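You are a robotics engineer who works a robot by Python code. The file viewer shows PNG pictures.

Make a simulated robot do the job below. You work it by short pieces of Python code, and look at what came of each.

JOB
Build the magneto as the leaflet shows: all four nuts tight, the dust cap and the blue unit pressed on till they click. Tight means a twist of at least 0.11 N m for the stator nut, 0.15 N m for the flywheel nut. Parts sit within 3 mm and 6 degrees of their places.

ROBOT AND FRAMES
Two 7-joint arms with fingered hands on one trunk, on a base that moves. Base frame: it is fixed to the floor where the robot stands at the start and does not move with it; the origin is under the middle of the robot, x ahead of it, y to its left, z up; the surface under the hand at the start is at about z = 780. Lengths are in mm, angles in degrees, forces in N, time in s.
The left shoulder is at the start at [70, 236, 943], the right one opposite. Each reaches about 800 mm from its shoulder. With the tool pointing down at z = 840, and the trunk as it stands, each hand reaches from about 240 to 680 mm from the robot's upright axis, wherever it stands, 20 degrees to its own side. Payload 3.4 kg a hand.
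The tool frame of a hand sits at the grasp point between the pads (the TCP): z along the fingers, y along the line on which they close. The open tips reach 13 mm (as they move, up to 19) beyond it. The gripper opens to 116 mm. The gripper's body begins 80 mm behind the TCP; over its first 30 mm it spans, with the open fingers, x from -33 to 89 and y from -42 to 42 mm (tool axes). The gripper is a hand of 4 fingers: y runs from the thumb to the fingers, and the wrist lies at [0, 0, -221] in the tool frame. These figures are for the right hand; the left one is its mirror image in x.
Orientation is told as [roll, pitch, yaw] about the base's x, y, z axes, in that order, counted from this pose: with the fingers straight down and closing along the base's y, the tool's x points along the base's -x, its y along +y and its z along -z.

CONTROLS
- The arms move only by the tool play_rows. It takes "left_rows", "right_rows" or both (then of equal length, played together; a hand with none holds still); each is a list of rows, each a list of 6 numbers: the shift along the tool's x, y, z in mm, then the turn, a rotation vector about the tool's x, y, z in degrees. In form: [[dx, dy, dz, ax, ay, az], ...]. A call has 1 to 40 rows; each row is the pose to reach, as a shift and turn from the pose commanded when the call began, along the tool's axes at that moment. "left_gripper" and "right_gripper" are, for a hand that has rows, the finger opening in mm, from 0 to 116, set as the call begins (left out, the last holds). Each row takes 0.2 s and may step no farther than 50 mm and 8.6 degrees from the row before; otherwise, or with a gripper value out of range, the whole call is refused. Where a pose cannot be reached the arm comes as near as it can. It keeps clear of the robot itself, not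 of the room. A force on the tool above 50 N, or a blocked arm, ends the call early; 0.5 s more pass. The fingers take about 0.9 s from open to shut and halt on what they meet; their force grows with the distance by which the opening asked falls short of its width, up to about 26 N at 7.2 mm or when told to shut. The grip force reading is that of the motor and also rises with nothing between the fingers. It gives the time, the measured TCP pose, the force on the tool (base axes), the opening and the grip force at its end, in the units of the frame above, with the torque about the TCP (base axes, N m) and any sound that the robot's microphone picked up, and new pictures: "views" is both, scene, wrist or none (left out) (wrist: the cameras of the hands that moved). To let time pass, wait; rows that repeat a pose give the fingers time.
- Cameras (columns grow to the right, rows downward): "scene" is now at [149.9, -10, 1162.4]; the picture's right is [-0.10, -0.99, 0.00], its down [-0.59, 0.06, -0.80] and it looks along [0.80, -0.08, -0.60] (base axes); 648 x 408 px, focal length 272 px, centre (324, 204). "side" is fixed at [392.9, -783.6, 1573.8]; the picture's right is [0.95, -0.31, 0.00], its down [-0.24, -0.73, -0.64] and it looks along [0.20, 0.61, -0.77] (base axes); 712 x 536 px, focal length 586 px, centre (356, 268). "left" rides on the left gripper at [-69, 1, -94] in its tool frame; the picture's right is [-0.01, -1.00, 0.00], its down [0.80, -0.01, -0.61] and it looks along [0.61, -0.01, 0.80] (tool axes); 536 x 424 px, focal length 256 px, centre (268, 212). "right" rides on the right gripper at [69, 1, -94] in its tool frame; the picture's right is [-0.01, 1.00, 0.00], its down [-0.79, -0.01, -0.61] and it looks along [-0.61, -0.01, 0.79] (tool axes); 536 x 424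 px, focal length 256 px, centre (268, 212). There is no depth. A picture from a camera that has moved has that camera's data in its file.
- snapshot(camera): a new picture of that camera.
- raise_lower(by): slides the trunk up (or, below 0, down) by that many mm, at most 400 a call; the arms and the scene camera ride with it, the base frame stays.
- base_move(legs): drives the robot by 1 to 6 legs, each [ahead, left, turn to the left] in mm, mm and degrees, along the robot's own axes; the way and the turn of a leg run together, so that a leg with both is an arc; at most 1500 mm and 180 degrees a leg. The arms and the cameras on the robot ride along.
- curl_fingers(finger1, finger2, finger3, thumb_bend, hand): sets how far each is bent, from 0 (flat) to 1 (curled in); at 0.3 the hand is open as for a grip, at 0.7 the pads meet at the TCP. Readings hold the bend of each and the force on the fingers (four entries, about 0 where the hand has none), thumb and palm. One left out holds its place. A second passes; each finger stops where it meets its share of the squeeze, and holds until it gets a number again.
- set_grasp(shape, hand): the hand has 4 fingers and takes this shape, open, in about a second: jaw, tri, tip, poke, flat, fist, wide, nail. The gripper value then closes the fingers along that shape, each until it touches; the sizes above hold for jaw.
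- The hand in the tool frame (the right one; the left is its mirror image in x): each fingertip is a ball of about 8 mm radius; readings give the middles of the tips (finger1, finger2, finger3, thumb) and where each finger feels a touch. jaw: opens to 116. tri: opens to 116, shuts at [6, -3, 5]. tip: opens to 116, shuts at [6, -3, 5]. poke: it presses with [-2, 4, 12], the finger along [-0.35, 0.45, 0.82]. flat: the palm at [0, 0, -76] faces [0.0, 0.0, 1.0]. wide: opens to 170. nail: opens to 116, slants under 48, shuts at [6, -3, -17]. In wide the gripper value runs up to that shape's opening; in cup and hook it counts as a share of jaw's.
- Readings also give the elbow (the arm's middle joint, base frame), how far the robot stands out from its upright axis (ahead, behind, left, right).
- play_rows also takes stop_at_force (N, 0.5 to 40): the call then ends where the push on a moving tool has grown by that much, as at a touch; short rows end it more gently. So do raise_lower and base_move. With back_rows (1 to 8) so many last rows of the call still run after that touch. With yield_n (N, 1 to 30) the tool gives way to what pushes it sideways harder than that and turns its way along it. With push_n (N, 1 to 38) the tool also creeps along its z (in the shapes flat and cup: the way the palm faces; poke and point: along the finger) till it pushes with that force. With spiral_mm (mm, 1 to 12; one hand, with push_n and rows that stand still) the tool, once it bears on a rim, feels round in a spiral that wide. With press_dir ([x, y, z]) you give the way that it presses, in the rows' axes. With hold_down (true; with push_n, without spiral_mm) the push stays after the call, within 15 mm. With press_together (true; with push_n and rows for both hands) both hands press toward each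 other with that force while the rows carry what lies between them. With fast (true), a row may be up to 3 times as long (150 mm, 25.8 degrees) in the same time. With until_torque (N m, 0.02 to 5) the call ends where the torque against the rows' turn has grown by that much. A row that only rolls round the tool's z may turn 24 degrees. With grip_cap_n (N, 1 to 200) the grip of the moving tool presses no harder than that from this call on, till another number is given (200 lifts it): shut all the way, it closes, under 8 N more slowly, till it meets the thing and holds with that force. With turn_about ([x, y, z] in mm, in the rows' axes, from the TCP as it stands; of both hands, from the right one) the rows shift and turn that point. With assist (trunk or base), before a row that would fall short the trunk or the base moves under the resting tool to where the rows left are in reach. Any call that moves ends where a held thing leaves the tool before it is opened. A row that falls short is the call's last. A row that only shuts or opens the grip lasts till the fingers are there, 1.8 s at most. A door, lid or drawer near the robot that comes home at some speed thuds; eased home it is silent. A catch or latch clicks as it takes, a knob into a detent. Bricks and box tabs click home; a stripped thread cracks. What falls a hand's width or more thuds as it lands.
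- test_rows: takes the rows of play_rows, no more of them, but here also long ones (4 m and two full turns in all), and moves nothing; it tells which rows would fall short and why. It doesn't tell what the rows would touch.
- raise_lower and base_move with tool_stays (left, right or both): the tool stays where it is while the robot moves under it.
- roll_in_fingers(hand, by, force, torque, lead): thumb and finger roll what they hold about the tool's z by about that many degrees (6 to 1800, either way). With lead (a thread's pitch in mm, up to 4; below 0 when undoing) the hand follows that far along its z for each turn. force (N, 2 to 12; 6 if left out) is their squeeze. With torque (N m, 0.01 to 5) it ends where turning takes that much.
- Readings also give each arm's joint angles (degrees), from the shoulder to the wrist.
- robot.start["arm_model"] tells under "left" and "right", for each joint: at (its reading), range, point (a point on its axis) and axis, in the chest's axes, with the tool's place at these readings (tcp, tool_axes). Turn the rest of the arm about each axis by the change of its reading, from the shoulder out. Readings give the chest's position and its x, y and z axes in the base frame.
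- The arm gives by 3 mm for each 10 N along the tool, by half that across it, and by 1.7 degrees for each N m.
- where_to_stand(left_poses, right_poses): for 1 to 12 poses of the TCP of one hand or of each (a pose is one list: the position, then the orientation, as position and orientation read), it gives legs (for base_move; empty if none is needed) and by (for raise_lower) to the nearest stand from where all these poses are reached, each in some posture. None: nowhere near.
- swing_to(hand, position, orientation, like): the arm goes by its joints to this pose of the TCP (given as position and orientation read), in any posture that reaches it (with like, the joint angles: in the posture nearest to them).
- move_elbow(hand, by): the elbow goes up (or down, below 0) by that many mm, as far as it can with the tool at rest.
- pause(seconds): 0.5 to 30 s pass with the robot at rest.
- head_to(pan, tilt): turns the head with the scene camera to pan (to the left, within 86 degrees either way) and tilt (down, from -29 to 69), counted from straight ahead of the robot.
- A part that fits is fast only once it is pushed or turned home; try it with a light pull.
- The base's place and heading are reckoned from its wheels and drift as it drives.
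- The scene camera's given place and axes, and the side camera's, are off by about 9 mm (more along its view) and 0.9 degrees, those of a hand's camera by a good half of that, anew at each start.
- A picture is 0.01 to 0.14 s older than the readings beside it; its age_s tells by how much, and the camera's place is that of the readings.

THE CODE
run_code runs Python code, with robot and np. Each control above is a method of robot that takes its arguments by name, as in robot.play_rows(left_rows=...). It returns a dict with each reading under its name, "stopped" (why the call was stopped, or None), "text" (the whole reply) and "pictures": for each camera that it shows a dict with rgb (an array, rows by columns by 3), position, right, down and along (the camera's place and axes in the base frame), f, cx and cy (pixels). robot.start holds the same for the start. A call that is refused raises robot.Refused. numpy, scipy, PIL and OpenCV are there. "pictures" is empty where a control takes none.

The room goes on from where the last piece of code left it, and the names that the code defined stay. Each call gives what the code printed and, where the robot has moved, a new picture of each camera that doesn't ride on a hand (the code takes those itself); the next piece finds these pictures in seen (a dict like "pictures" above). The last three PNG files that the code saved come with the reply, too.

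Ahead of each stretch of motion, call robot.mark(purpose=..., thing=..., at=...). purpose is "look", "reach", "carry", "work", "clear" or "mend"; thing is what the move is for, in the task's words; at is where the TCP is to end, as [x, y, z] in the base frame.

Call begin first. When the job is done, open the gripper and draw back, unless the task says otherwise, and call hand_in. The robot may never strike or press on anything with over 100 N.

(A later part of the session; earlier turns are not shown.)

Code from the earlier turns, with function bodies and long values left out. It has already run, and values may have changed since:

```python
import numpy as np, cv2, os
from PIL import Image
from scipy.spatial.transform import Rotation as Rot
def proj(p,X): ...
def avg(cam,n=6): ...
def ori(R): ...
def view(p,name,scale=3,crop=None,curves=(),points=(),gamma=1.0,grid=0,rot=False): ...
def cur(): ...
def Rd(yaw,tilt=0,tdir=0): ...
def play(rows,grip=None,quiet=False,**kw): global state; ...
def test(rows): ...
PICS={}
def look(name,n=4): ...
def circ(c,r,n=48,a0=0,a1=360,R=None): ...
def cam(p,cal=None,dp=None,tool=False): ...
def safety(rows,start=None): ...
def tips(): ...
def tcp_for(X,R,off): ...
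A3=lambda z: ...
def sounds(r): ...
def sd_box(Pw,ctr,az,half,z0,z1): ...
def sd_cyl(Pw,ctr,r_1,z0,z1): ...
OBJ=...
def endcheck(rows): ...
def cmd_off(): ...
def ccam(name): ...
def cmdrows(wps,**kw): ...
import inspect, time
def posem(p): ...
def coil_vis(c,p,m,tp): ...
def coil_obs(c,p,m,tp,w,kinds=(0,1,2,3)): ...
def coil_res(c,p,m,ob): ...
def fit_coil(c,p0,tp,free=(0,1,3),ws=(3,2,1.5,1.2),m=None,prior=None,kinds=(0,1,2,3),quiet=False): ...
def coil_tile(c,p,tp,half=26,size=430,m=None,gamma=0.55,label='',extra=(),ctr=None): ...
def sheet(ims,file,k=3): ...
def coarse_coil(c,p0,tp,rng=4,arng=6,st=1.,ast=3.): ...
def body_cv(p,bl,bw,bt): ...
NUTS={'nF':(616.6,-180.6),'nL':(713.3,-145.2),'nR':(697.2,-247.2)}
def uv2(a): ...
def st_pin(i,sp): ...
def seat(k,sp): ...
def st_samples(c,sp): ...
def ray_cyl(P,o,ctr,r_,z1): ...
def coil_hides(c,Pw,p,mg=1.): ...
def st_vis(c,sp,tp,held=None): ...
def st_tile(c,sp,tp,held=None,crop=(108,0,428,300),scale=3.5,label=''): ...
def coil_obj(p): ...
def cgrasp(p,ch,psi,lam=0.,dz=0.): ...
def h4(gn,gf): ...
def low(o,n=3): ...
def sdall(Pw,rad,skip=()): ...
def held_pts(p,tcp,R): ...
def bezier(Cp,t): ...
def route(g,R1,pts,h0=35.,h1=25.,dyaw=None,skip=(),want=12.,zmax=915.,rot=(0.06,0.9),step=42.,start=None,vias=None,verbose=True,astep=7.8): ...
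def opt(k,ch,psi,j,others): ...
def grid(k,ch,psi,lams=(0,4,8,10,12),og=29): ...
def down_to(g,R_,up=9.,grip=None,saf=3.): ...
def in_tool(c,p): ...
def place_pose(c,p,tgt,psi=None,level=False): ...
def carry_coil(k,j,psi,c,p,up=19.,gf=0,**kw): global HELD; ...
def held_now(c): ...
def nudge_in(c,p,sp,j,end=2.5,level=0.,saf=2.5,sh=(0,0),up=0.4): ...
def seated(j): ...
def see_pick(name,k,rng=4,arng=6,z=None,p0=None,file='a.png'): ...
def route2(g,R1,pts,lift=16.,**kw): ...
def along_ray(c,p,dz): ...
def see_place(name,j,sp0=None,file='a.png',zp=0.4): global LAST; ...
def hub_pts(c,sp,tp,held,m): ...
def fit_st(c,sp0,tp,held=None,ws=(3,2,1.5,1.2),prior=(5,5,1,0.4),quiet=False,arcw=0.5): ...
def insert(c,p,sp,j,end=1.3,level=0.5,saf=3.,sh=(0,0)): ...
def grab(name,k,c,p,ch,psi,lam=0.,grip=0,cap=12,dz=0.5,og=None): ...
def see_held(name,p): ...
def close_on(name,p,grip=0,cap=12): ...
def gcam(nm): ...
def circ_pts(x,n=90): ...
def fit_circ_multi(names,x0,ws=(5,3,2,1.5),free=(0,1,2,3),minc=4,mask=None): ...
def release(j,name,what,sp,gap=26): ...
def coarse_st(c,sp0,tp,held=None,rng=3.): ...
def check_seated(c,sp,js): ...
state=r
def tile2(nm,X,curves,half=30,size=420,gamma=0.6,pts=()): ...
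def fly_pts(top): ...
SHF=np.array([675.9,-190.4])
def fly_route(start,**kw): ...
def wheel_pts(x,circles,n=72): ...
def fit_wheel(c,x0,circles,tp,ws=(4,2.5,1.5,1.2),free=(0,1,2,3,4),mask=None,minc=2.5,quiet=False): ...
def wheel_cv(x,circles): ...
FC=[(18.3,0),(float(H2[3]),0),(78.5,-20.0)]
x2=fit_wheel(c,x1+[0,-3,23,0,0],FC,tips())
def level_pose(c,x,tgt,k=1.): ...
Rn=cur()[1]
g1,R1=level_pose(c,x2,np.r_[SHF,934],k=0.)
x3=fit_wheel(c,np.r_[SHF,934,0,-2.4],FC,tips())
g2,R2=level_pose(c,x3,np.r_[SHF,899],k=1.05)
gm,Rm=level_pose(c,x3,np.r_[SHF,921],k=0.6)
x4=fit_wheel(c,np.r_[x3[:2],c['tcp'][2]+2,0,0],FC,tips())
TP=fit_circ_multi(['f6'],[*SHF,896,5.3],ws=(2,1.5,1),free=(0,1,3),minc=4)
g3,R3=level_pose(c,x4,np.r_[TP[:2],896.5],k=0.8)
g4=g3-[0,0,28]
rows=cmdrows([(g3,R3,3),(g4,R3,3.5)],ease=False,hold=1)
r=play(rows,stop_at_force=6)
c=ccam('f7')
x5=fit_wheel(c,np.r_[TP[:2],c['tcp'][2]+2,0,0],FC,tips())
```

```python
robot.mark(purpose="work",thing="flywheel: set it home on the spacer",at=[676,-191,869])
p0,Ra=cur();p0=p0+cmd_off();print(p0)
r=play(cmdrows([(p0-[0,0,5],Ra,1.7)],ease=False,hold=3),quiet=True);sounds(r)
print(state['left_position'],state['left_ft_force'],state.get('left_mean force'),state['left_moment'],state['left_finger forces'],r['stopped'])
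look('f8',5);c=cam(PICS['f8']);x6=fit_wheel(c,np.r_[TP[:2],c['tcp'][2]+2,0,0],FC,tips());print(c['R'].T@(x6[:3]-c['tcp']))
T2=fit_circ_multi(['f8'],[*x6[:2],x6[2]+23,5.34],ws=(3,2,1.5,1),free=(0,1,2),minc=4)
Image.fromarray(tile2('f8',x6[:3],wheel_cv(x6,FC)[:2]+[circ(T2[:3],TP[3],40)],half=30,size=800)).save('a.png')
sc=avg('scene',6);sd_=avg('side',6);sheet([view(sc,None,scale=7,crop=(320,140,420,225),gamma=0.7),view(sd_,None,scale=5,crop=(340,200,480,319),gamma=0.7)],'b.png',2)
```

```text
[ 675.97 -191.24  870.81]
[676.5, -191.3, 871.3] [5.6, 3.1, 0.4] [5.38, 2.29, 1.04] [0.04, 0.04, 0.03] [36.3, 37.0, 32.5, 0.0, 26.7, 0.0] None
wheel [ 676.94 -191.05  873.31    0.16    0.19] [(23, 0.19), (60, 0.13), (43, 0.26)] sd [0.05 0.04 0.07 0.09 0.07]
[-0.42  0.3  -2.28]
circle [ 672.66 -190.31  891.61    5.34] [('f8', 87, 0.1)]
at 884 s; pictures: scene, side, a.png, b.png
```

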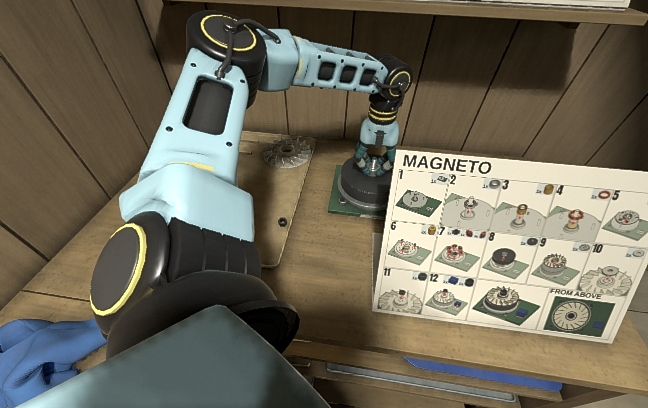

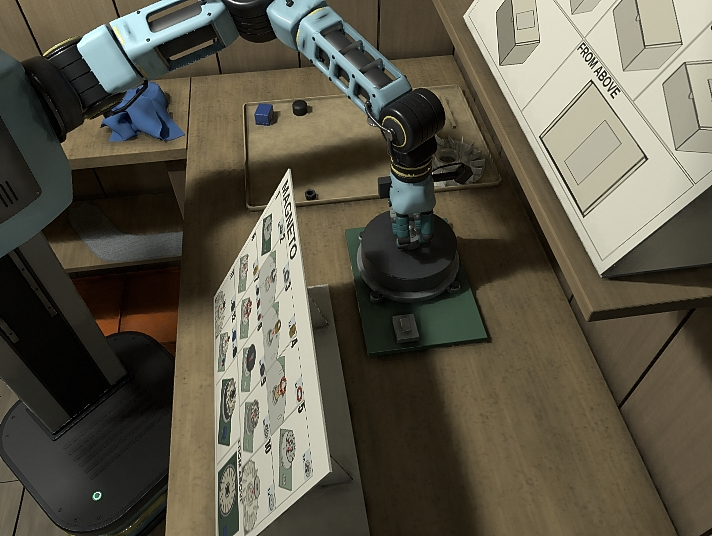

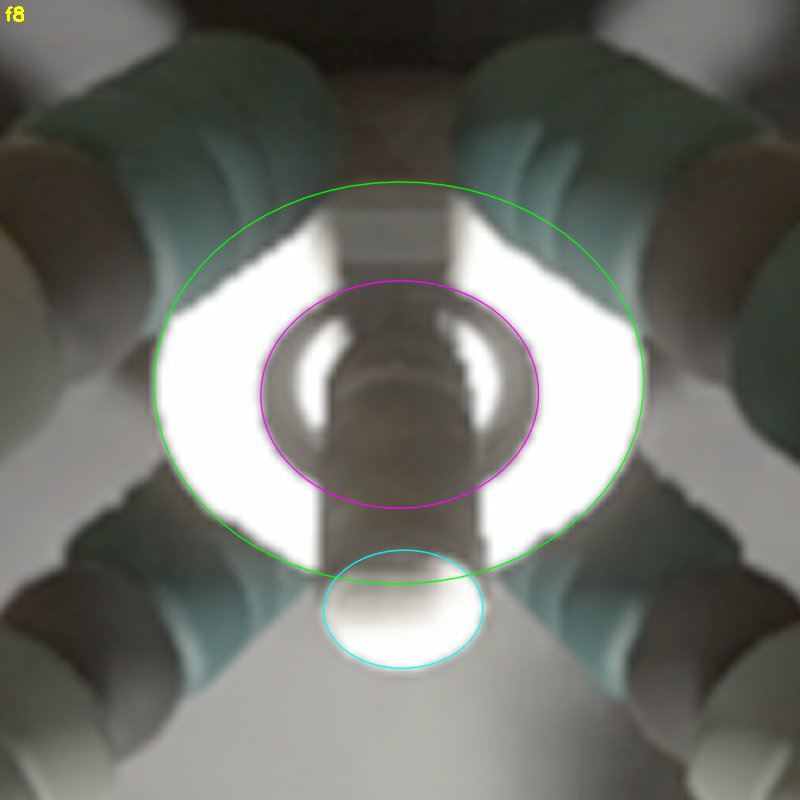

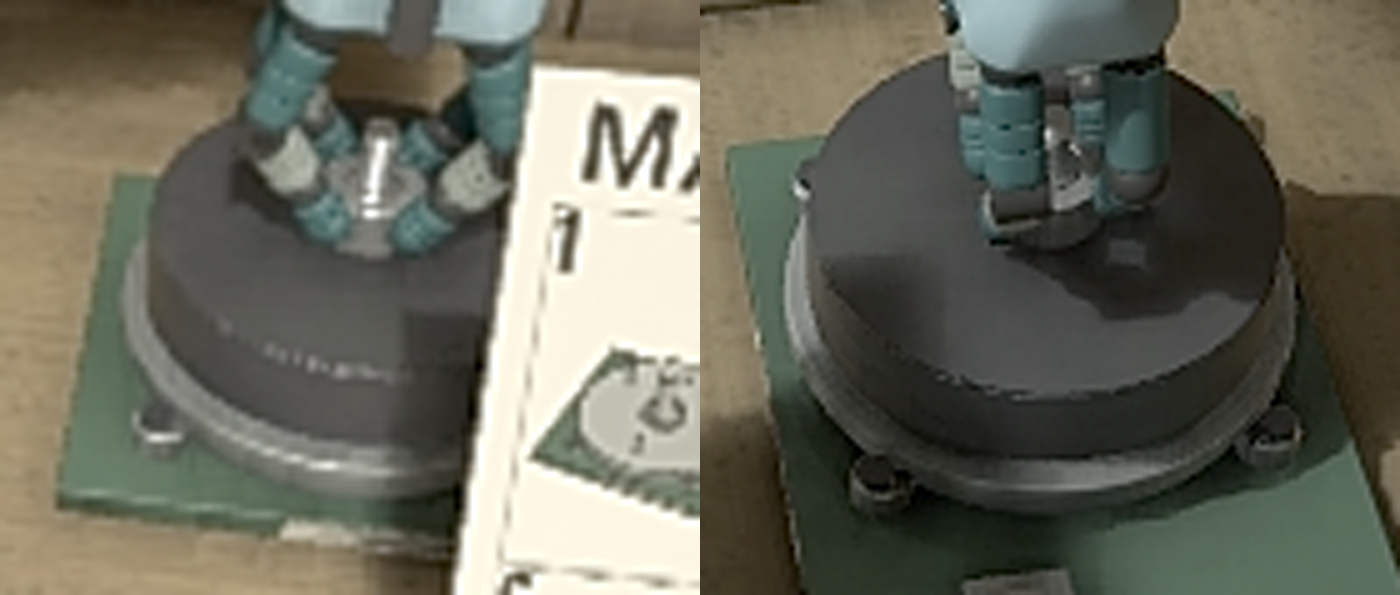

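```python
robot.mark(purpose="clear",thing="flywheel",at=[676,-191,900])
p0,Ra=cur();p0=p0+cmd_off()
r=play(cmdrows([(p0+[0,0,4.5],Ra,5)],ease=False,hold=3),grip=34,quiet=True);sounds(r);print(state['left_finger forces'],state['left_ft_force'],tips()[:,1])
look('f9',5);c=ccam('f9');XW=fit_wheel(c,x5,FC,tips())
FA1=fit_circ_multi(['Z0','Z3','c2a','c4d','c3a','B','O2'],[855,41,786,79],ws=(6,4,2,1.5),minc=3)
FA2=fit_circ_multi(['Z0','Z3','c4d','ST1','ST4'],[*FA1[:2],803,25],ws=(5,3,2,1.5),minc=3)
sheet([tile2(n_,FA2,[circ(FA1[:3],FA1[3],90),circ(FA2[:3],FA2[3],60),circ(FA2[:3],19.3,60)],half=88,size=640) for n_ in ('Z0','c4d','R0','Z3')],'a.png',2)
```

```text
[0.0, 0.0, 0.1, 0.0, 0.0, 0.0] [-0.5, -0.6, -0.4] [ 24.7  24.9 -25.1 -24.8]
wheel [ 676.19 -191.74  872.46    0.2     0.31] [(65, 0.18), (62, 0.14), (50, 0.28)] sd [0.05 0.03 0.07 0.1  0.07]
circle [857.57  39.48 782.84  79.79] [('Z0', 21, 0.59), ('Z3', 24, 0.43), ('c2a', 30, 0.54), ('c4d', 26, 0.94), ('c3a', 7, 0.45), ('B', 20, 0.71), ('O2', 12, 0.26)]
circle [860.93  39.68 801.13  26.26] [('Z0', 28, 0.92), ('Z3', 20, 0.34), ('c4d', 68, 0.67), ('ST1', 4, 1.15), ('ST4', 7, 0.48)]
at 886 s; pictures: scene, side, a.png
```

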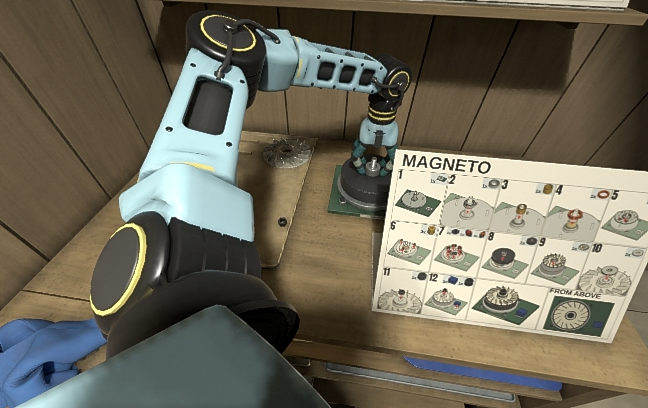

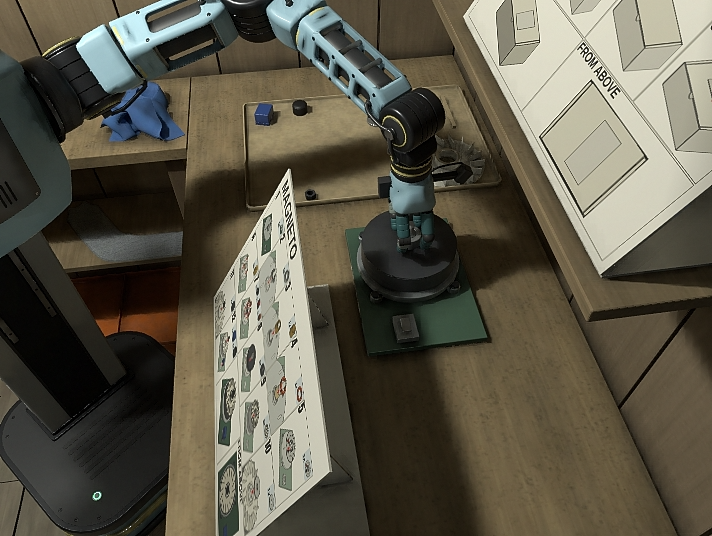

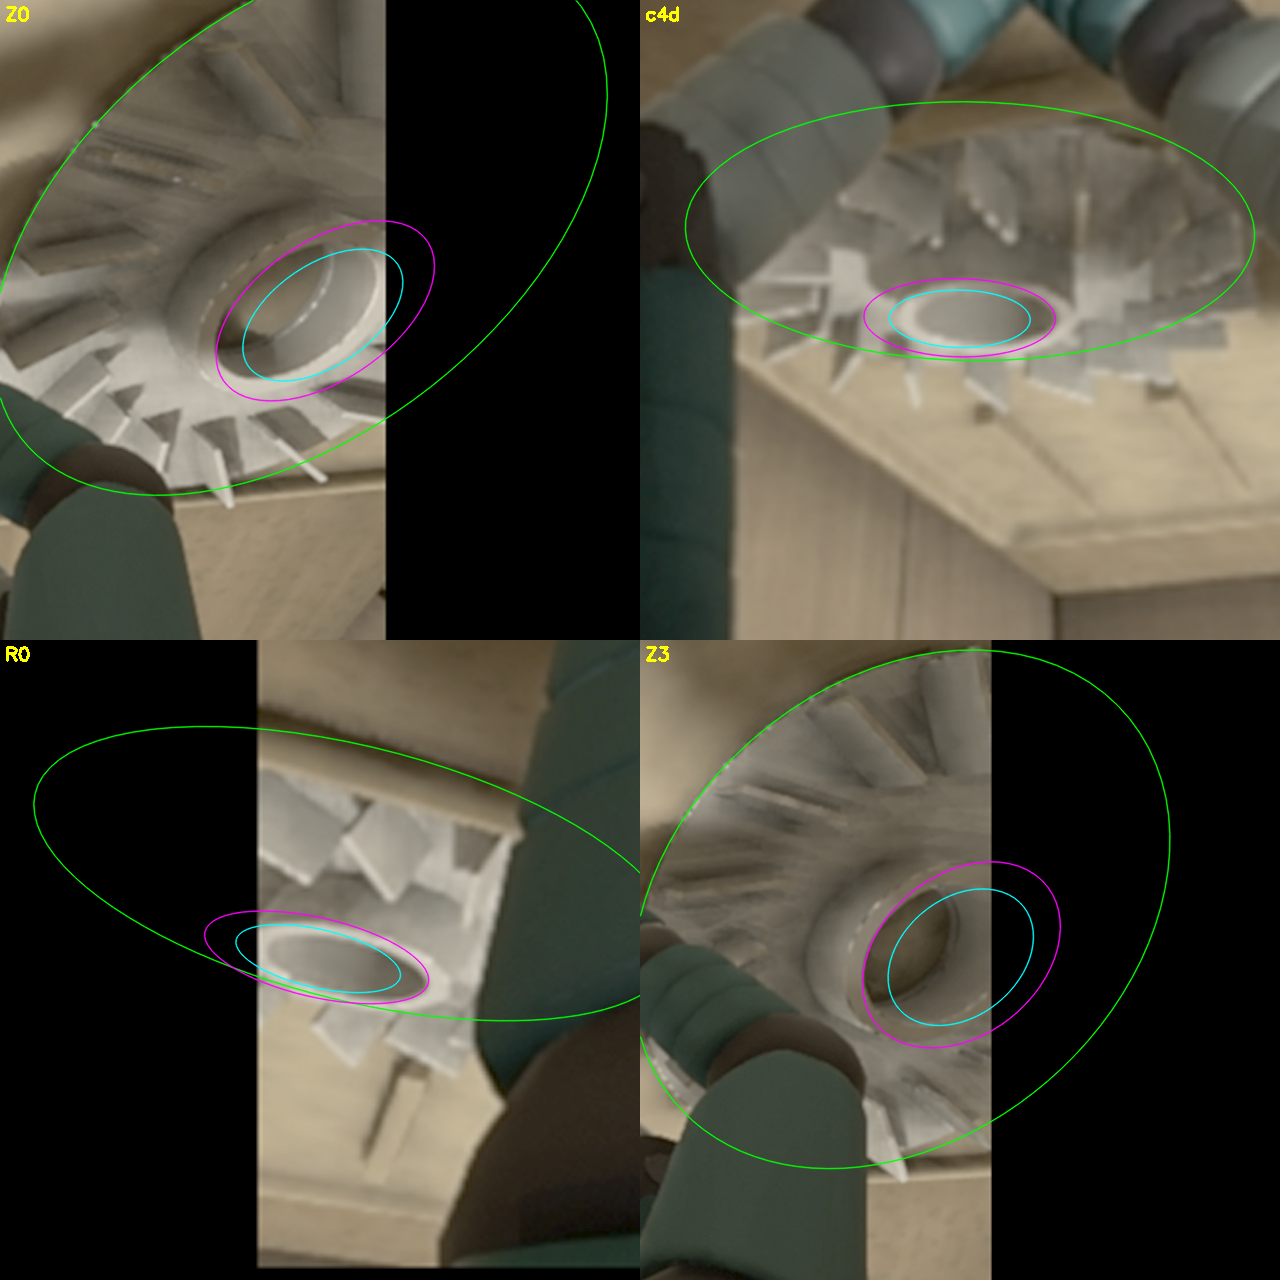

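```python
FA2=fit_circ_multi(['Z0','Z3','c4d','R0'],[855,40.5,801.5,25],ws=(2.5,2,1.5),minc=3)
FA3=fit_circ_multi(['Z0','Z3','c4d','R0'],[*FA2[:3],20],ws=(2,1.5),free=(3,),minc=3)
FA1=fit_circ_multi(['Z0','Z3','c2a','c3a','B','O2'],[*FA2[:2],786,78],ws=(3,2,1.5),free=(2,3),minc=3)
cv_=[circ(FA2[:3],FA2[3],60),circ(FA2[:3],FA3[3],60),circ([*FA2[:2],786],FA2[3],60),circ([*FA2[:2],802],46,60),circ([*FA2[:2],802],78,90)]
sheet([tile2(n_,FA2,cv_,half=88,size=640) for n_ in ('Z0','c4d','c2a')]+[tile2(sd_,FA2,[],half=88,size=640)],'a.png',2)
print({k:v for k,v in state.items() if not k.startswith(('left','right')) and k not in('text','pictures')})
```

```text
circle [853.79  42.77 801.31  24.62] [('Z0', 61, 0.4), ('Z3', 29, 0.43), ('c4d', 87, 0.32), ('R0', 30, 0.83)]
circle [853.79  42.77 801.31  19.03] [('Z0', 72, 0.73), ('Z3', 51, 0.41), ('c4d', 83, 0.28), ('R0', 47, 0.43)]
circle [853.79  42.77 784.96  76.13] [('Z0', 29, 0.44), ('Z3', 22, 0.67), ('c2a', 41, 0.61), ('c3a', 10, 0.42), ('B', 19, 0.81), ('O2', 1, 2.55)]
{'stopped': None, 'clock': 885.7, 'trunk travel left (down, up)': [-598.0, 342.0], 'robot x, y, heading': [8.4, -3.8, -58.6], 'stands out': [574.0, 263.0, 546.0, 463.0], 'chest position': [11.4, -4.3, 1090.8], 'chest axes': [[0.5215, -0.8532, -0.0025], [0.8532, 0.5215, -0.0008], [0.002, -0.0017, 1.0]], 'head pan, tilt': [58.1, 45.1]}
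at 886 s; pictures: a.png
```

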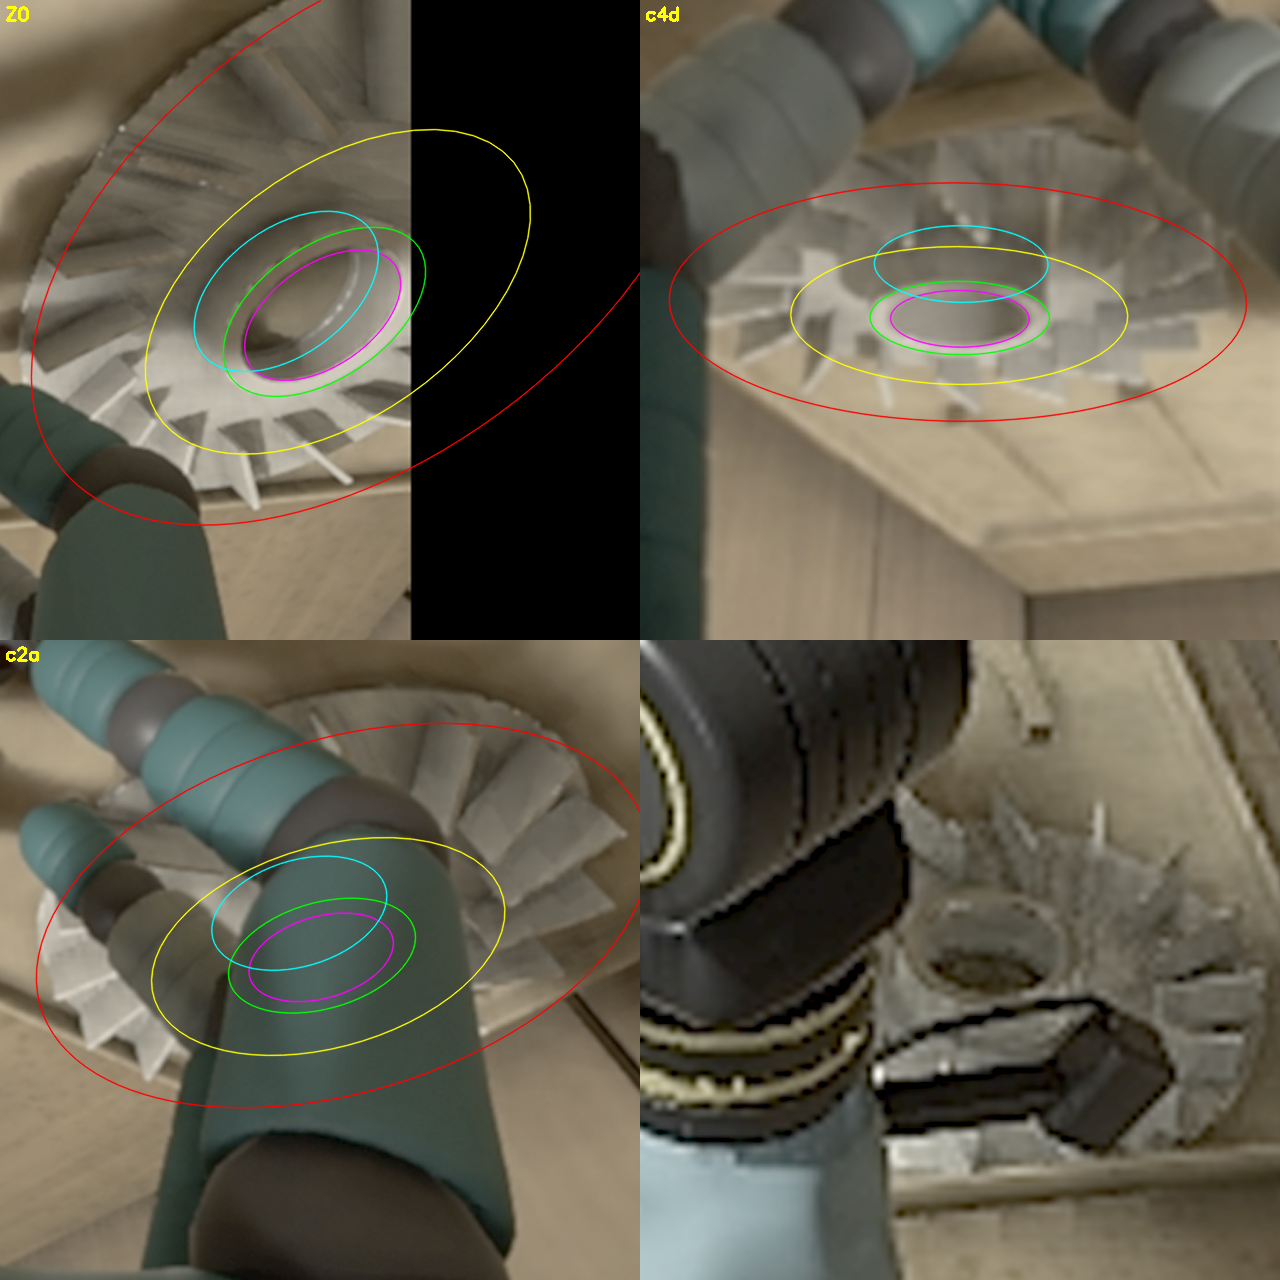

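```python
for k in ['P0','P1','P2','P3','P4','P5','nF','nL','nR','o1','o2','o3','o4','black','red']: OBJ.pop(k,None)
SH2=np.array([676.2,-191.2]);ZH=872.6
OBJ['shaft']=[('cyl',SH2,6.3,780,897),('cyl',SH2,18.5,780,ZH),('cyl',SH2,78.6,780,ZH-20),('cyl',SH2,88,780,813)]
def fan_obj(ctr,ztop):
    ctr=np.array(ctr[:2]);return [('cyl',ctr,76.5,ztop-18,ztop-15.3),('cyl',ctr,24.7,ztop-18,ztop)]+[('box',ctr+59*uv2(a)[:2],a,(14,8),ztop-18,ztop) for a in np.arange(0,360,20.)]
OBJ['fan']=fan_obj(FA2,801.3);OFFN=np.array([19.1,0.3,6.4])
for lam in (22,25,28,32):
    R_=Rd(-3,lam,-3);g=tcp_for([*FA2[:2],797.3],R_,OFFN);H_,tg=h4(53,53);Pw=g+H_[:,:3]@R_.T
    d=lambda shs:np.min([(sd_box(Pw,*s_[1:]) if s_[0]=='box' else sd_cyl(Pw,*s_[1:]))-H_[:,3] for s_ in shs],0)
    print(lam,'plate',d(OBJ['fan'][:1]).min().round(1),'ring',d(OBJ['fan'][1:2]).min().round(1),'blades',[d(OBJ['fan'][2:])[tg==i].min().round(1) for i in range(4)],safety([[0]*6],(g,R_)))
RFan=Rd(-3,28,-3);g=tcp_for([*FA2[:2],797.3],RFan,OFFN)
rows=route2(g+[0,0,28],RFan,h4(53,53)[0],lift=30,h0=30,h1=25,zmax=925)
```

```text
22 plate 0.8 ring 1.5 blades [np.float64(-0.3), np.float64(0.6), np.float64(-0.2), np.float64(0.4)] (128, 299)
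25 plate 0.8 ring 1.5 blades [np.float64(1.5), np.float64(0.4), np.float64(-0.3), np.float64(1.6)] (132, 290)
28 plate 0.8 ring 1.5 blades [np.float64(3.3), np.float64(0.2), np.float64(-0.5), np.float64(3.3)] (137, 282)
32 plate 0.9 ring 1.5 blades [np.float64(5.7), np.float64(-0.1), np.float64(-0.8), np.float64(5.7)] (143, 272)
route rows 10 slack -0.0 mid-clear 12.1 len 329 zmax 921 ends 20.6 15.5 safety (5, 118)  mid [[737.0, -148.0, 911.0], [799.0, -50.0, 874.0], [844.0, 13.0, 856.0]]
every row is in reach [-0.1 -1.4  0.6]
Traceback (most recent call last):
  File "code256", line 12, in <module>
    rows=route2(g+[0,0,28],RFan,h4(53,53)[0],lift=30,h0=30,h1=25,zmax=925)
  File "code208", line 6, in route2
    if 'every row is in reach' not in t or min(safety(rows))<8: raise RuntimeError('not safe')
                                                                ^^^^^^^^^^^^^^^^^^^^^^^^^^^^^^
RuntimeError: not safe
at 886 s; pictures: scene, side
```

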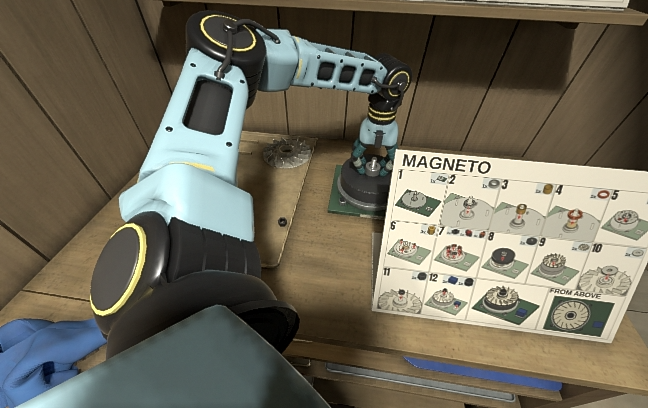

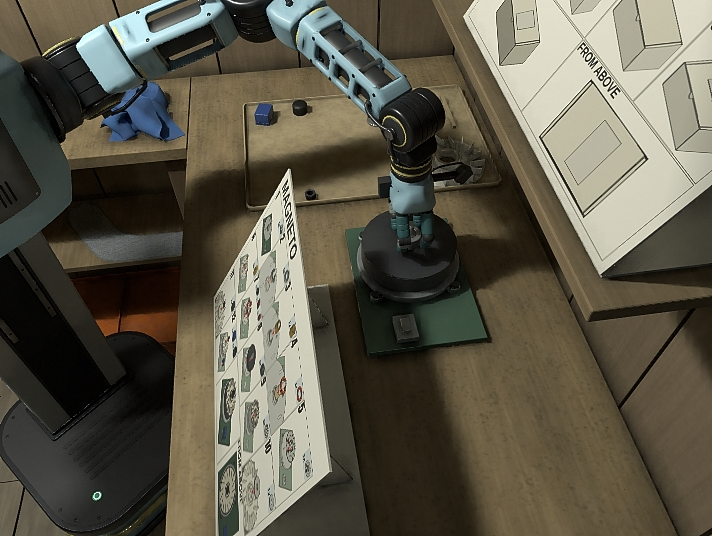

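```python
def shelf_cl(P,Rk):
    w=P-Rk[:,:,2]*221.4;n_=w[:,0]*0.985-w[:,1]*0.172;return np.hypot(np.maximum(722-n_,0),np.maximum(1186-w[:,2],0))-42
src=inspect.getsource(route).replace("return s[-1]+25*np.maximum(need-c,0).sum()","return s[-1]+25*np.maximum(SHELF_WANT-shelf_cl(P[i],Rs(u[i])),0).sum()+25*np.maximum(need-c,0).sum()")
ROUTE_SRC=src;SHELF_WANT=20.;exec(src,globals())
RFan=Rd(-3,27,-3);g=tcp_for([*FA2[:2],797.3],RFan,OFFN)
rows=route2(g+[0,0,28],RFan,h4(53,53)[0],lift=22,h0=30,h1=25,zmax=925,rot=(0.0,0.55))
robot.mark(purpose="reach",thing="fan (by its ring)",at=g.round().tolist())
r=play(rows+[rows[-1]],grip=53);sounds(r)
look('n1',6);c=ccam('n1');NC=[(24.6,0),(19.1,0),(76.2,-15.8)]
y1=fit_wheel(c,[*FA2[:3],0,0],NC[:2],tips(),ws=(6,4,2.5,1.5),free=(0,1,2))
Image.fromarray(view(c,None,scale=2.4,gamma=0.75,curves=wheel_cv(y1,NC+[(45,0),(72,0)]))).save('a.png')
```

```text
route rows 10 slack -0.0 mid-clear 12.0 len 341 zmax 923 ends 15.8 15.4 safety (33, 99)  mid [[699.0, -122.0, 919.0], [791.0, -47.0, 879.0], [846.0, 10.0, 857.0]]
every row is in reach [-0.3 -1.4  0.4]
stopped: None | clock 888.7 | position [866.3, 42.4, 841.6] | orientation [0.0, -27.2, -2.9] | ft_force [0.2, -0.4, -0.3] | moment [-0.01, -0.02, 0.06] | finger_gap 52.3 | grasp_force 0.1 | joint angles [-26.9, 88.2, 18.8, 64.3, -103.1, 58.6, -55.6] | elbow [491.0, 181.7, 1080.8]
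    left joints allow a turn about the tool's z of : [110.0, -230.0]
wheel [855.75  43.37 804.16   0.     0.  ] [(72, 0.26), (71, 0.29)] sd [0.06 0.05 0.25]
at 889 s; pictures: scene, side, a.png
```

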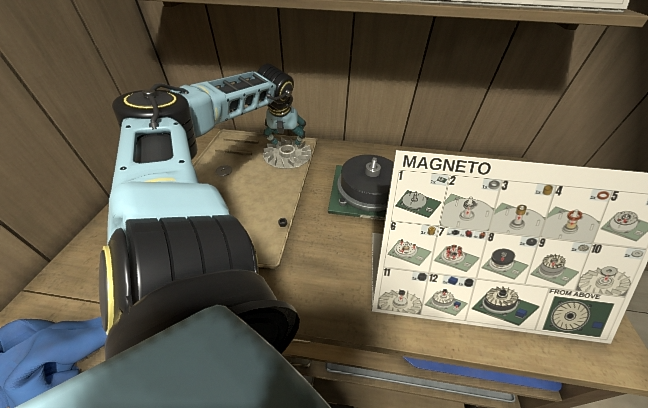

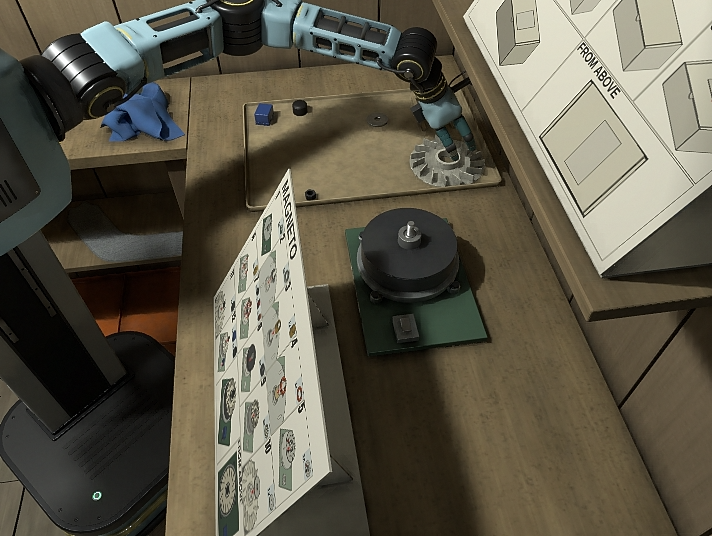

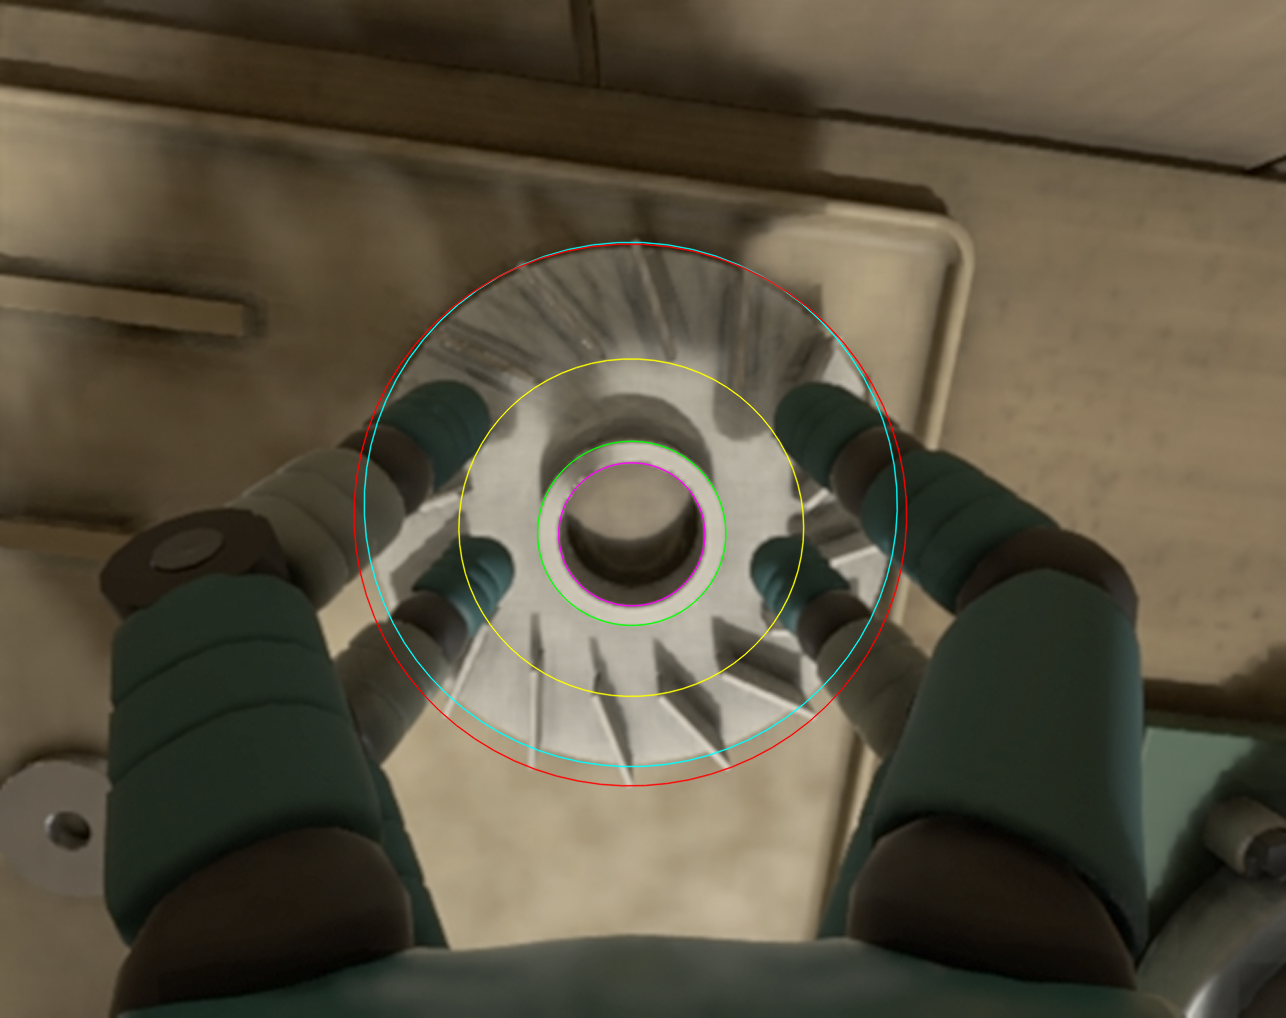

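```python
PL=fit_circ_multi(['n1'],[*y1[:2],787,76.1],ws=(3,2,1.5),free=(0,1,2),minc=3)
yr=along_ray(c,np.r_[y1[:3],0,0,0],802.3-y1[2]);print(yr)
g=tcp_for([yr[0],yr[1],798.0],RFan,OFFN)
r=down_to(g,RFan@c['R'].T@cur()[1],saf=2.5)
look('n2',5);c=ccam('n2');y2=fit_wheel(c,[*yr[:3],0,0],NC[:2],tips(),ws=(3,2.5,1.5),free=(0,1,2));PL=fit_circ_multi(['n2'],[*y1[:2],786.5,76.1],ws=(3,2,1.5),free=(0,1,2),minc=3)
print('pinch',(c['tcp']+c['R']@tips()[1:3].mean(0)).round(1),tips())
Image.fromarray(view(c,None,scale=3.5,crop=(110,100,430,350),gamma=0.75,curves=wheel_cv(y2,NC[:2])+[circ(PL[:3],PL[3],90)])).save('a.png')
```

```text
circle [855.14  43.47 785.67  76.1 ] [('n1', 50, 0.11)]
[855.34  43.41 802.3    0.     0.     0.  ]
t 891.0 [869.5, 42.6, 810.9] [-0.3, 0.3, -0.9] [0.1, 0.0, 0.1, 0.0, 0.0, 0.0] None
wheel [855.49  42.84 805.95   0.     0.  ] [(65, 0.44), (71, 0.55)] sd [0.08 0.05 0.22]
circle [854.56  42.84 787.25  76.1 ] [('n2', 49, 0.15)]
pinch [854.4  43.3 799.9] [[-18.6  33.7   4.5]
 [ 19.1  34.2   4. ]
 [ 19.4 -33.8   4.1]
 [-19.3 -34.3   4.6]]
at 891 s; pictures: scene, side, a.png
```

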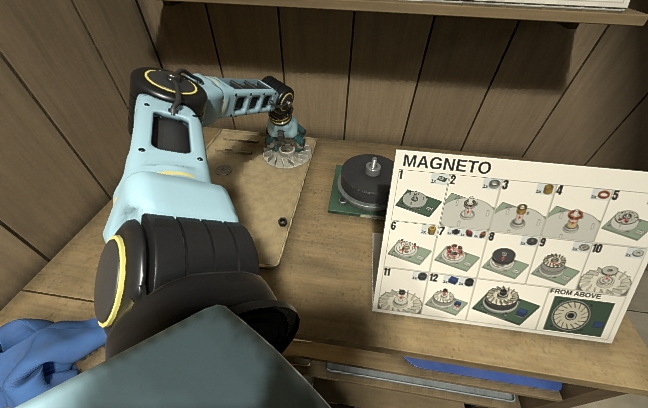

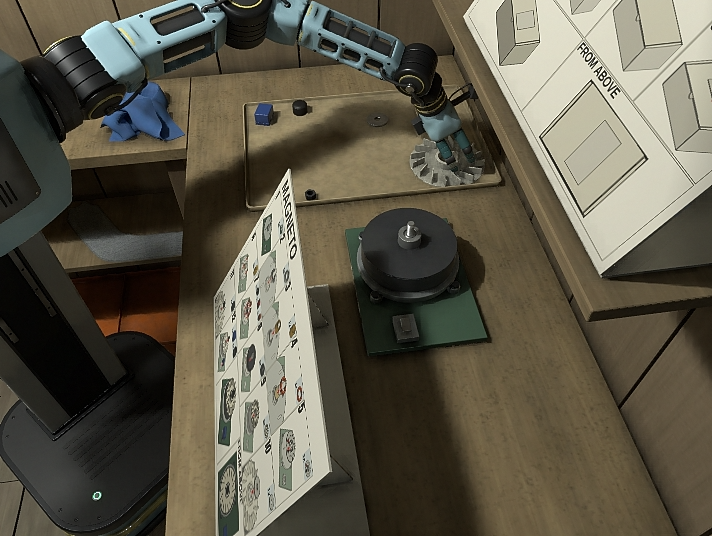

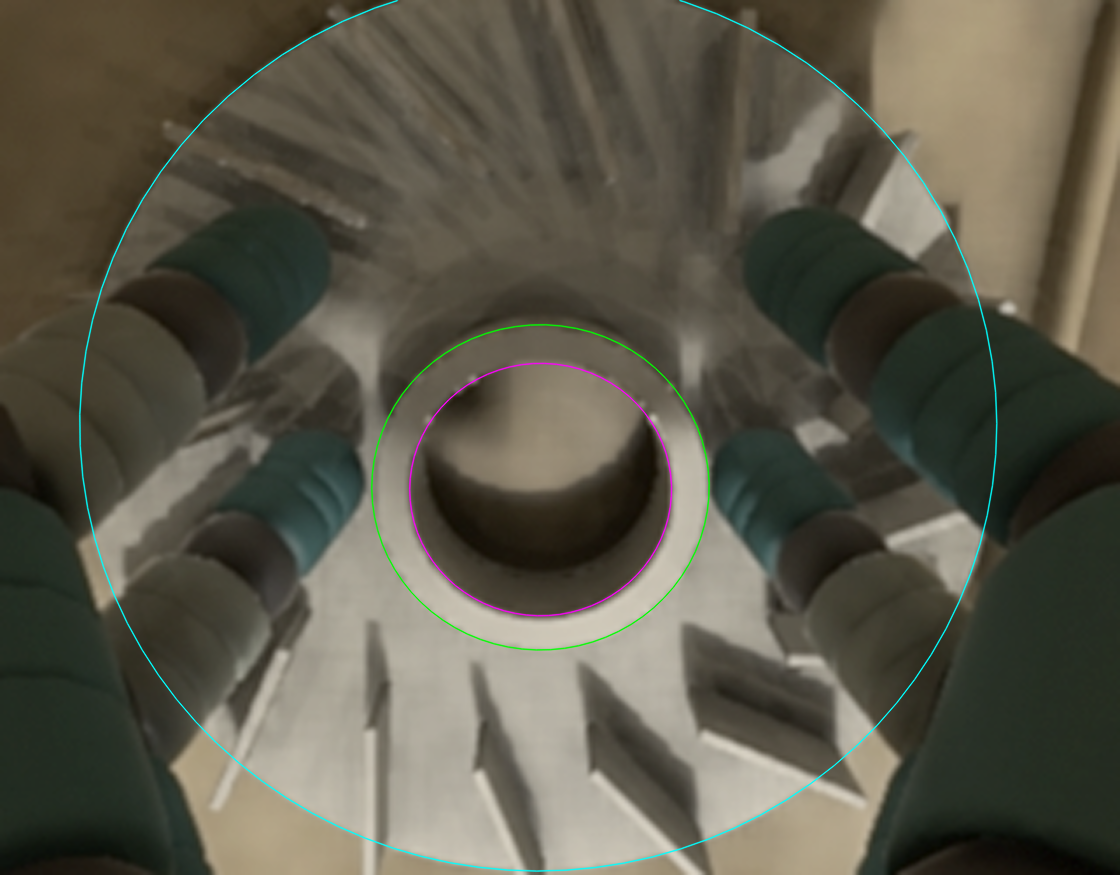

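```python
p0,Ra=cur();p0=p0+cmd_off()
r=play(cmdrows([(p0+[0.4,-0.3,-1.6],Ra,2)],ease=False,hold=1),stop_at_force=2.5,quiet=True);print(r['stopped'],state['left_ft_force'],state['left_finger forces'])
look('n3',4);c=ccam('n3');PL=fit_circ_multi(['n3'],[*y2[:2],787,76.1],ws=(3,2,1.5),free=(0,1,2),minc=3)
A_=fit_circ_multi(['n3'],[*PL[:2],803,25.2],ws=(3,2,1.5),free=(2,3),minc=3);B_=fit_circ_multi(['n3'],[*A_[:3],19.5],ws=(2,1.5),free=(3,),minc=3)
r=play([[0.]*6]*5,grip=36,grip_cap_n=14,quiet=True);print(state['left_finger forces'],state.get('left_touch'),state['left_ft_force'],tips())
NC=[(A_[3],0),(B_[3],0),(76.1,PL[2]-A_[2])];print(NC)
look('n4',4);c=ccam('n4');y3=fit_wheel(c,[*A_[:3],0,0],NC,tips(),ws=(3,2,1.5,1.2))
Image.fromarray(view(c,None,scale=3.5,crop=(110,100,430,350),gamma=0.75,curves=wheel_cv(y3,NC))).save('a.png')
```

```text
None [0.8, -0.8, -0.1] [0.1, 0.0, 0.1, 0.0, 0.0, 0.0]
circle [855.48  42.96 786.75  76.1 ] [('n3', 49, 0.1)]
circle [855.48  42.96 802.46  24.89] [('n3', 84, 0.42)]
circle [855.48  42.96 802.46  19.78] [('n3', 90, 0.28)]
[0.0, 7.4, 7.3, 0.1, 0.1, 0.0] [None, [18.3, 24.9, 6.2], [18.9, -24.8, 5.0], None] [-0.9, -0.1, 2.2] [[-19.   26.4   5.4]
 [ 18.6  29.5   6.2]
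 [ 18.9 -29.7   6. ]
 [-18.9 -26.4   4.9]]
[(np.float64(24.887663041505963), 0), (np.float64(19.77842711628092), 0), (76.1, np.float64(-15.714760729705404))]
wheel [855.47  43.04 801.38   0.1   -0.24] [(52, 0.37), (72, 0.18), (40, 0.09)] sd [0.05 0.05 0.08 0.12 0.07]
at 894 s; pictures: scene, side, a.png
```

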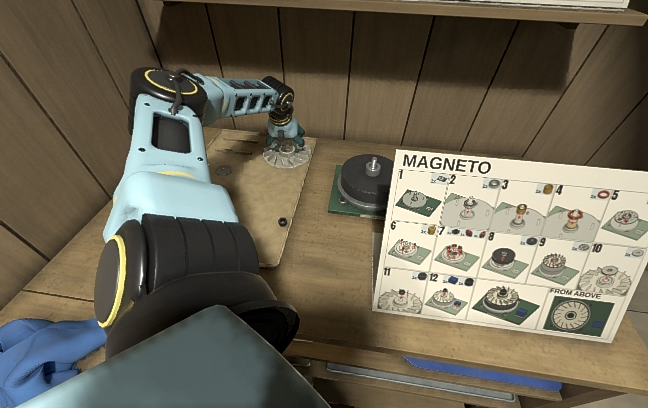

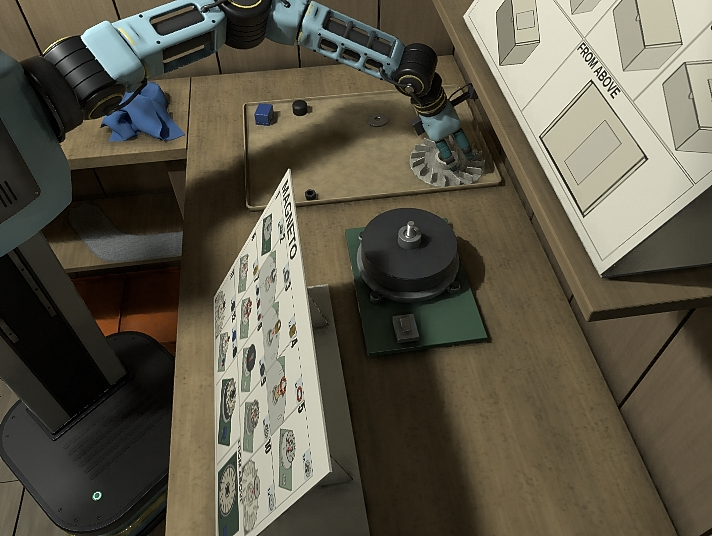

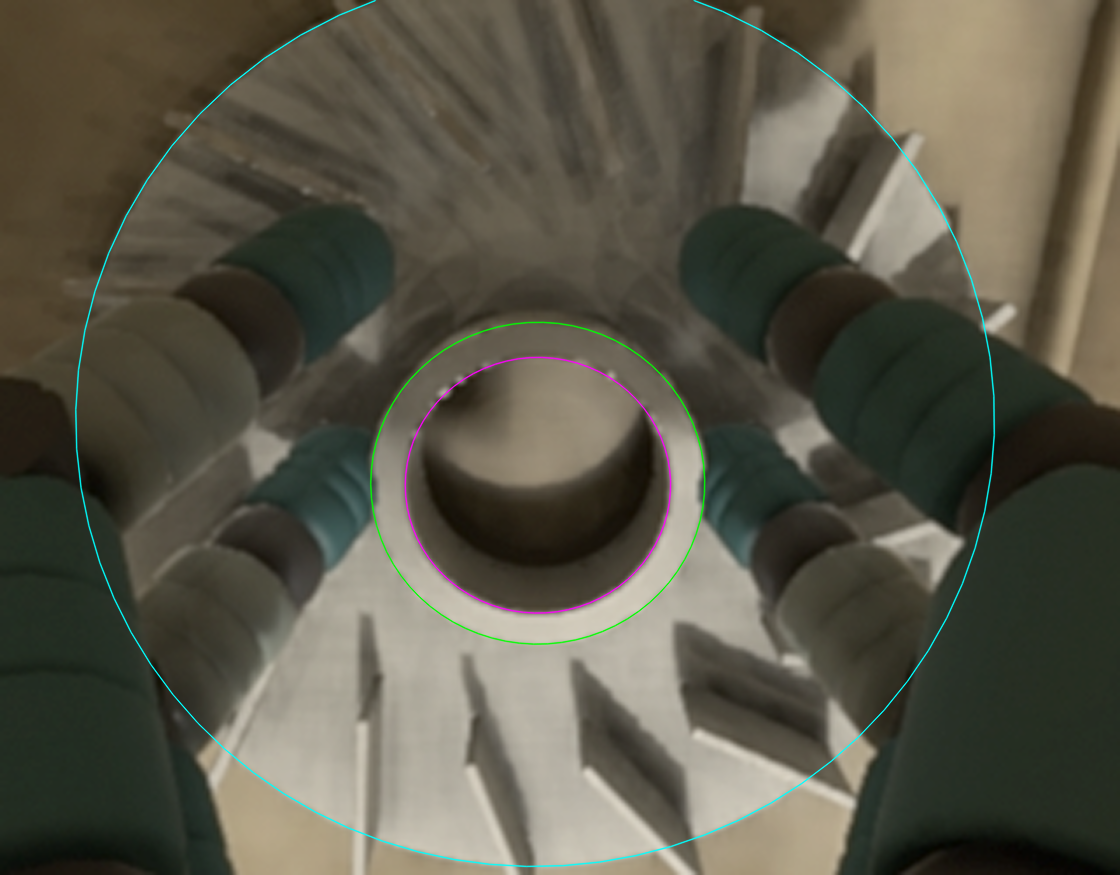

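```python
r=play([[0.]*6]*3,grip=29,quiet=True);print(state['left_finger forces'],state.get('left_touch'),state['left_ft_force'])
look('n4',4);c=ccam('n4');y3=fit_wheel(c,y3,NC,tips(),ws=(2,1.5,1.2));OBJ.pop('fan',None)
def fan_pts(top):
    P=[top+[0,0,-14.5]+rr*uv2(a) for rr in (24,35,46,57,66,74) for a in np.arange(0,360,360/int(rr*0.7))]+[top+[0,0,-3]+70*uv2(a) for a in np.arange(0,360,15.)];return np.c_[np.array(P),np.full(len(P),4.)]
fp=fan_pts(y3[:3]);fp[:,:3]=(fp[:,:3]-c['tcp'])@c['R']
Rz_=Rot.from_euler('z',-17,degrees=True).as_matrix();R1=Rz_@cur()[1];g1=np.r_[SH2,898]-Rz_@(y3[:3]-c['tcp'])
rows=route(g1,R1,np.vstack([h4(30,43)[0],fp]),h0=60,h1=70,want=12,zmax=950,step=34,vias=[np.array([830,20,940,700,-150,990.]),np.array([800,20,920,680,-160,1000.])])
p0,Ra=cur();print(np.round([p0+Ra@np.array(r_[:3]) for r_ in rows]),endcheck(rows))
```

```text
[0.0, 9.6, 9.3, 0.1, 0.0, 0.0] [None, [17.6, 25.2, 6.3], [19.1, -25.3, 6.1], None] [-1.0, -0.1, 2.1]
wheel [855.14  42.87 800.85   0.1   -0.26] [(53, 0.34), (72, 0.17), (39, 0.14)] sd [0.05 0.05 0.08 0.13 0.08]
route rows 13 slack -1.0 mid-clear 11.1 len 369 zmax 947 ends -2.0 8.2 safety (43, 51) every row is in reach mid [[823.0, -24.0, 863.0], [773.0, -90.0, 911.0], [719.0, -161.0, 946.0]]
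[[ 870.   42.  825.]
 [ 855.   21.  833.]
 [ 839.   -2.  848.]
 [ 822.  -25.  864.]
 [ 806.  -47.  880.]
 [ 789.  -69.  896.]
 [ 773.  -91.  912.]
 [ 755. -114.  926.]
 [ 737. -137.  939.]
 [ 718. -162.  947.]
 [ 699. -186.  942.]
 [ 690. -196.  922.]
 [ 689. -197.  908.]] [ 1.1  0.3 -0.1]
at 896 s; pictures: scene, side
```

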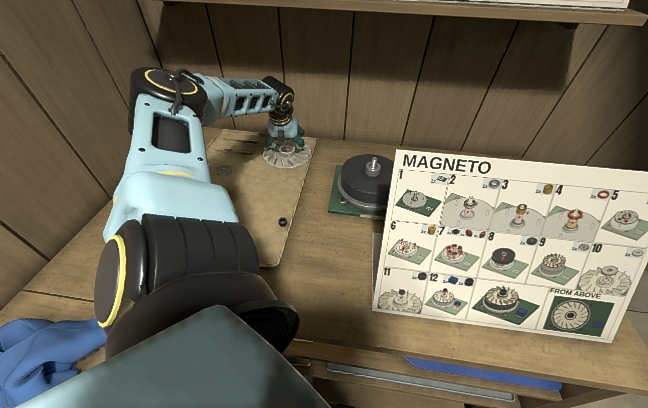

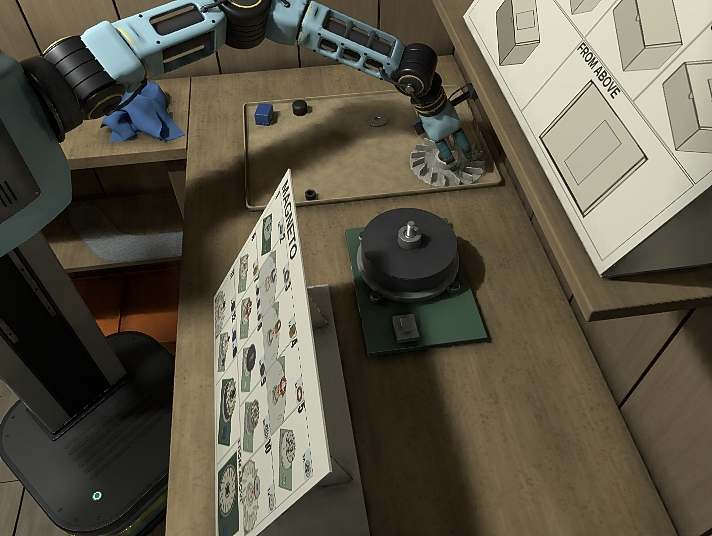

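```python
robot.mark(purpose="carry",thing="fan onto the flywheel's hub",at=[689,-197,880])
p0,Ra=cur();p0=p0+cmd_off()
r=play(cmdrows([(p0+[0,0,6],Ra,6),(p0+[-2,0,28],Ra,12)],ease=False,hold=1),quiet=True);sounds(r)
print(state['left_position'],state['left_ft_force'],state['left_moment'],state['left_finger forces'],state.get('left_touch'))
look('n5',4);c=ccam('n5');y4=fit_wheel(c,y3+[-2,0,27,0,0],NC,tips(),ws=(6,4,2,1.5));print(c['R'].T@(y4[:3]-c['tcp']))
Image.fromarray(view(c,None,scale=3.5,crop=(110,100,430,350),gamma=0.75,curves=wheel_cv(y4,NC))).save('a.png')
```

```text
[866.7, 42.9, 838.9] [-0.1, -0.9, -1.1] [-0.02, -0.03, 0.01] [0.0, 19.5, 19.6, 0.0, 0.0, 0.0] [None, [18.9, 23.4, 5.2], [19.2, -25.1, 6.5], None]
wheel [853.14  42.95 828.85   0.2   -0.91] [(53, 0.36), (72, 0.25), (39, 0.14)] sd [0.05 0.05 0.08 0.14 0.08]
[16.78  0.21  1.6 ]
at 897 s; pictures: scene, side, a.png
```

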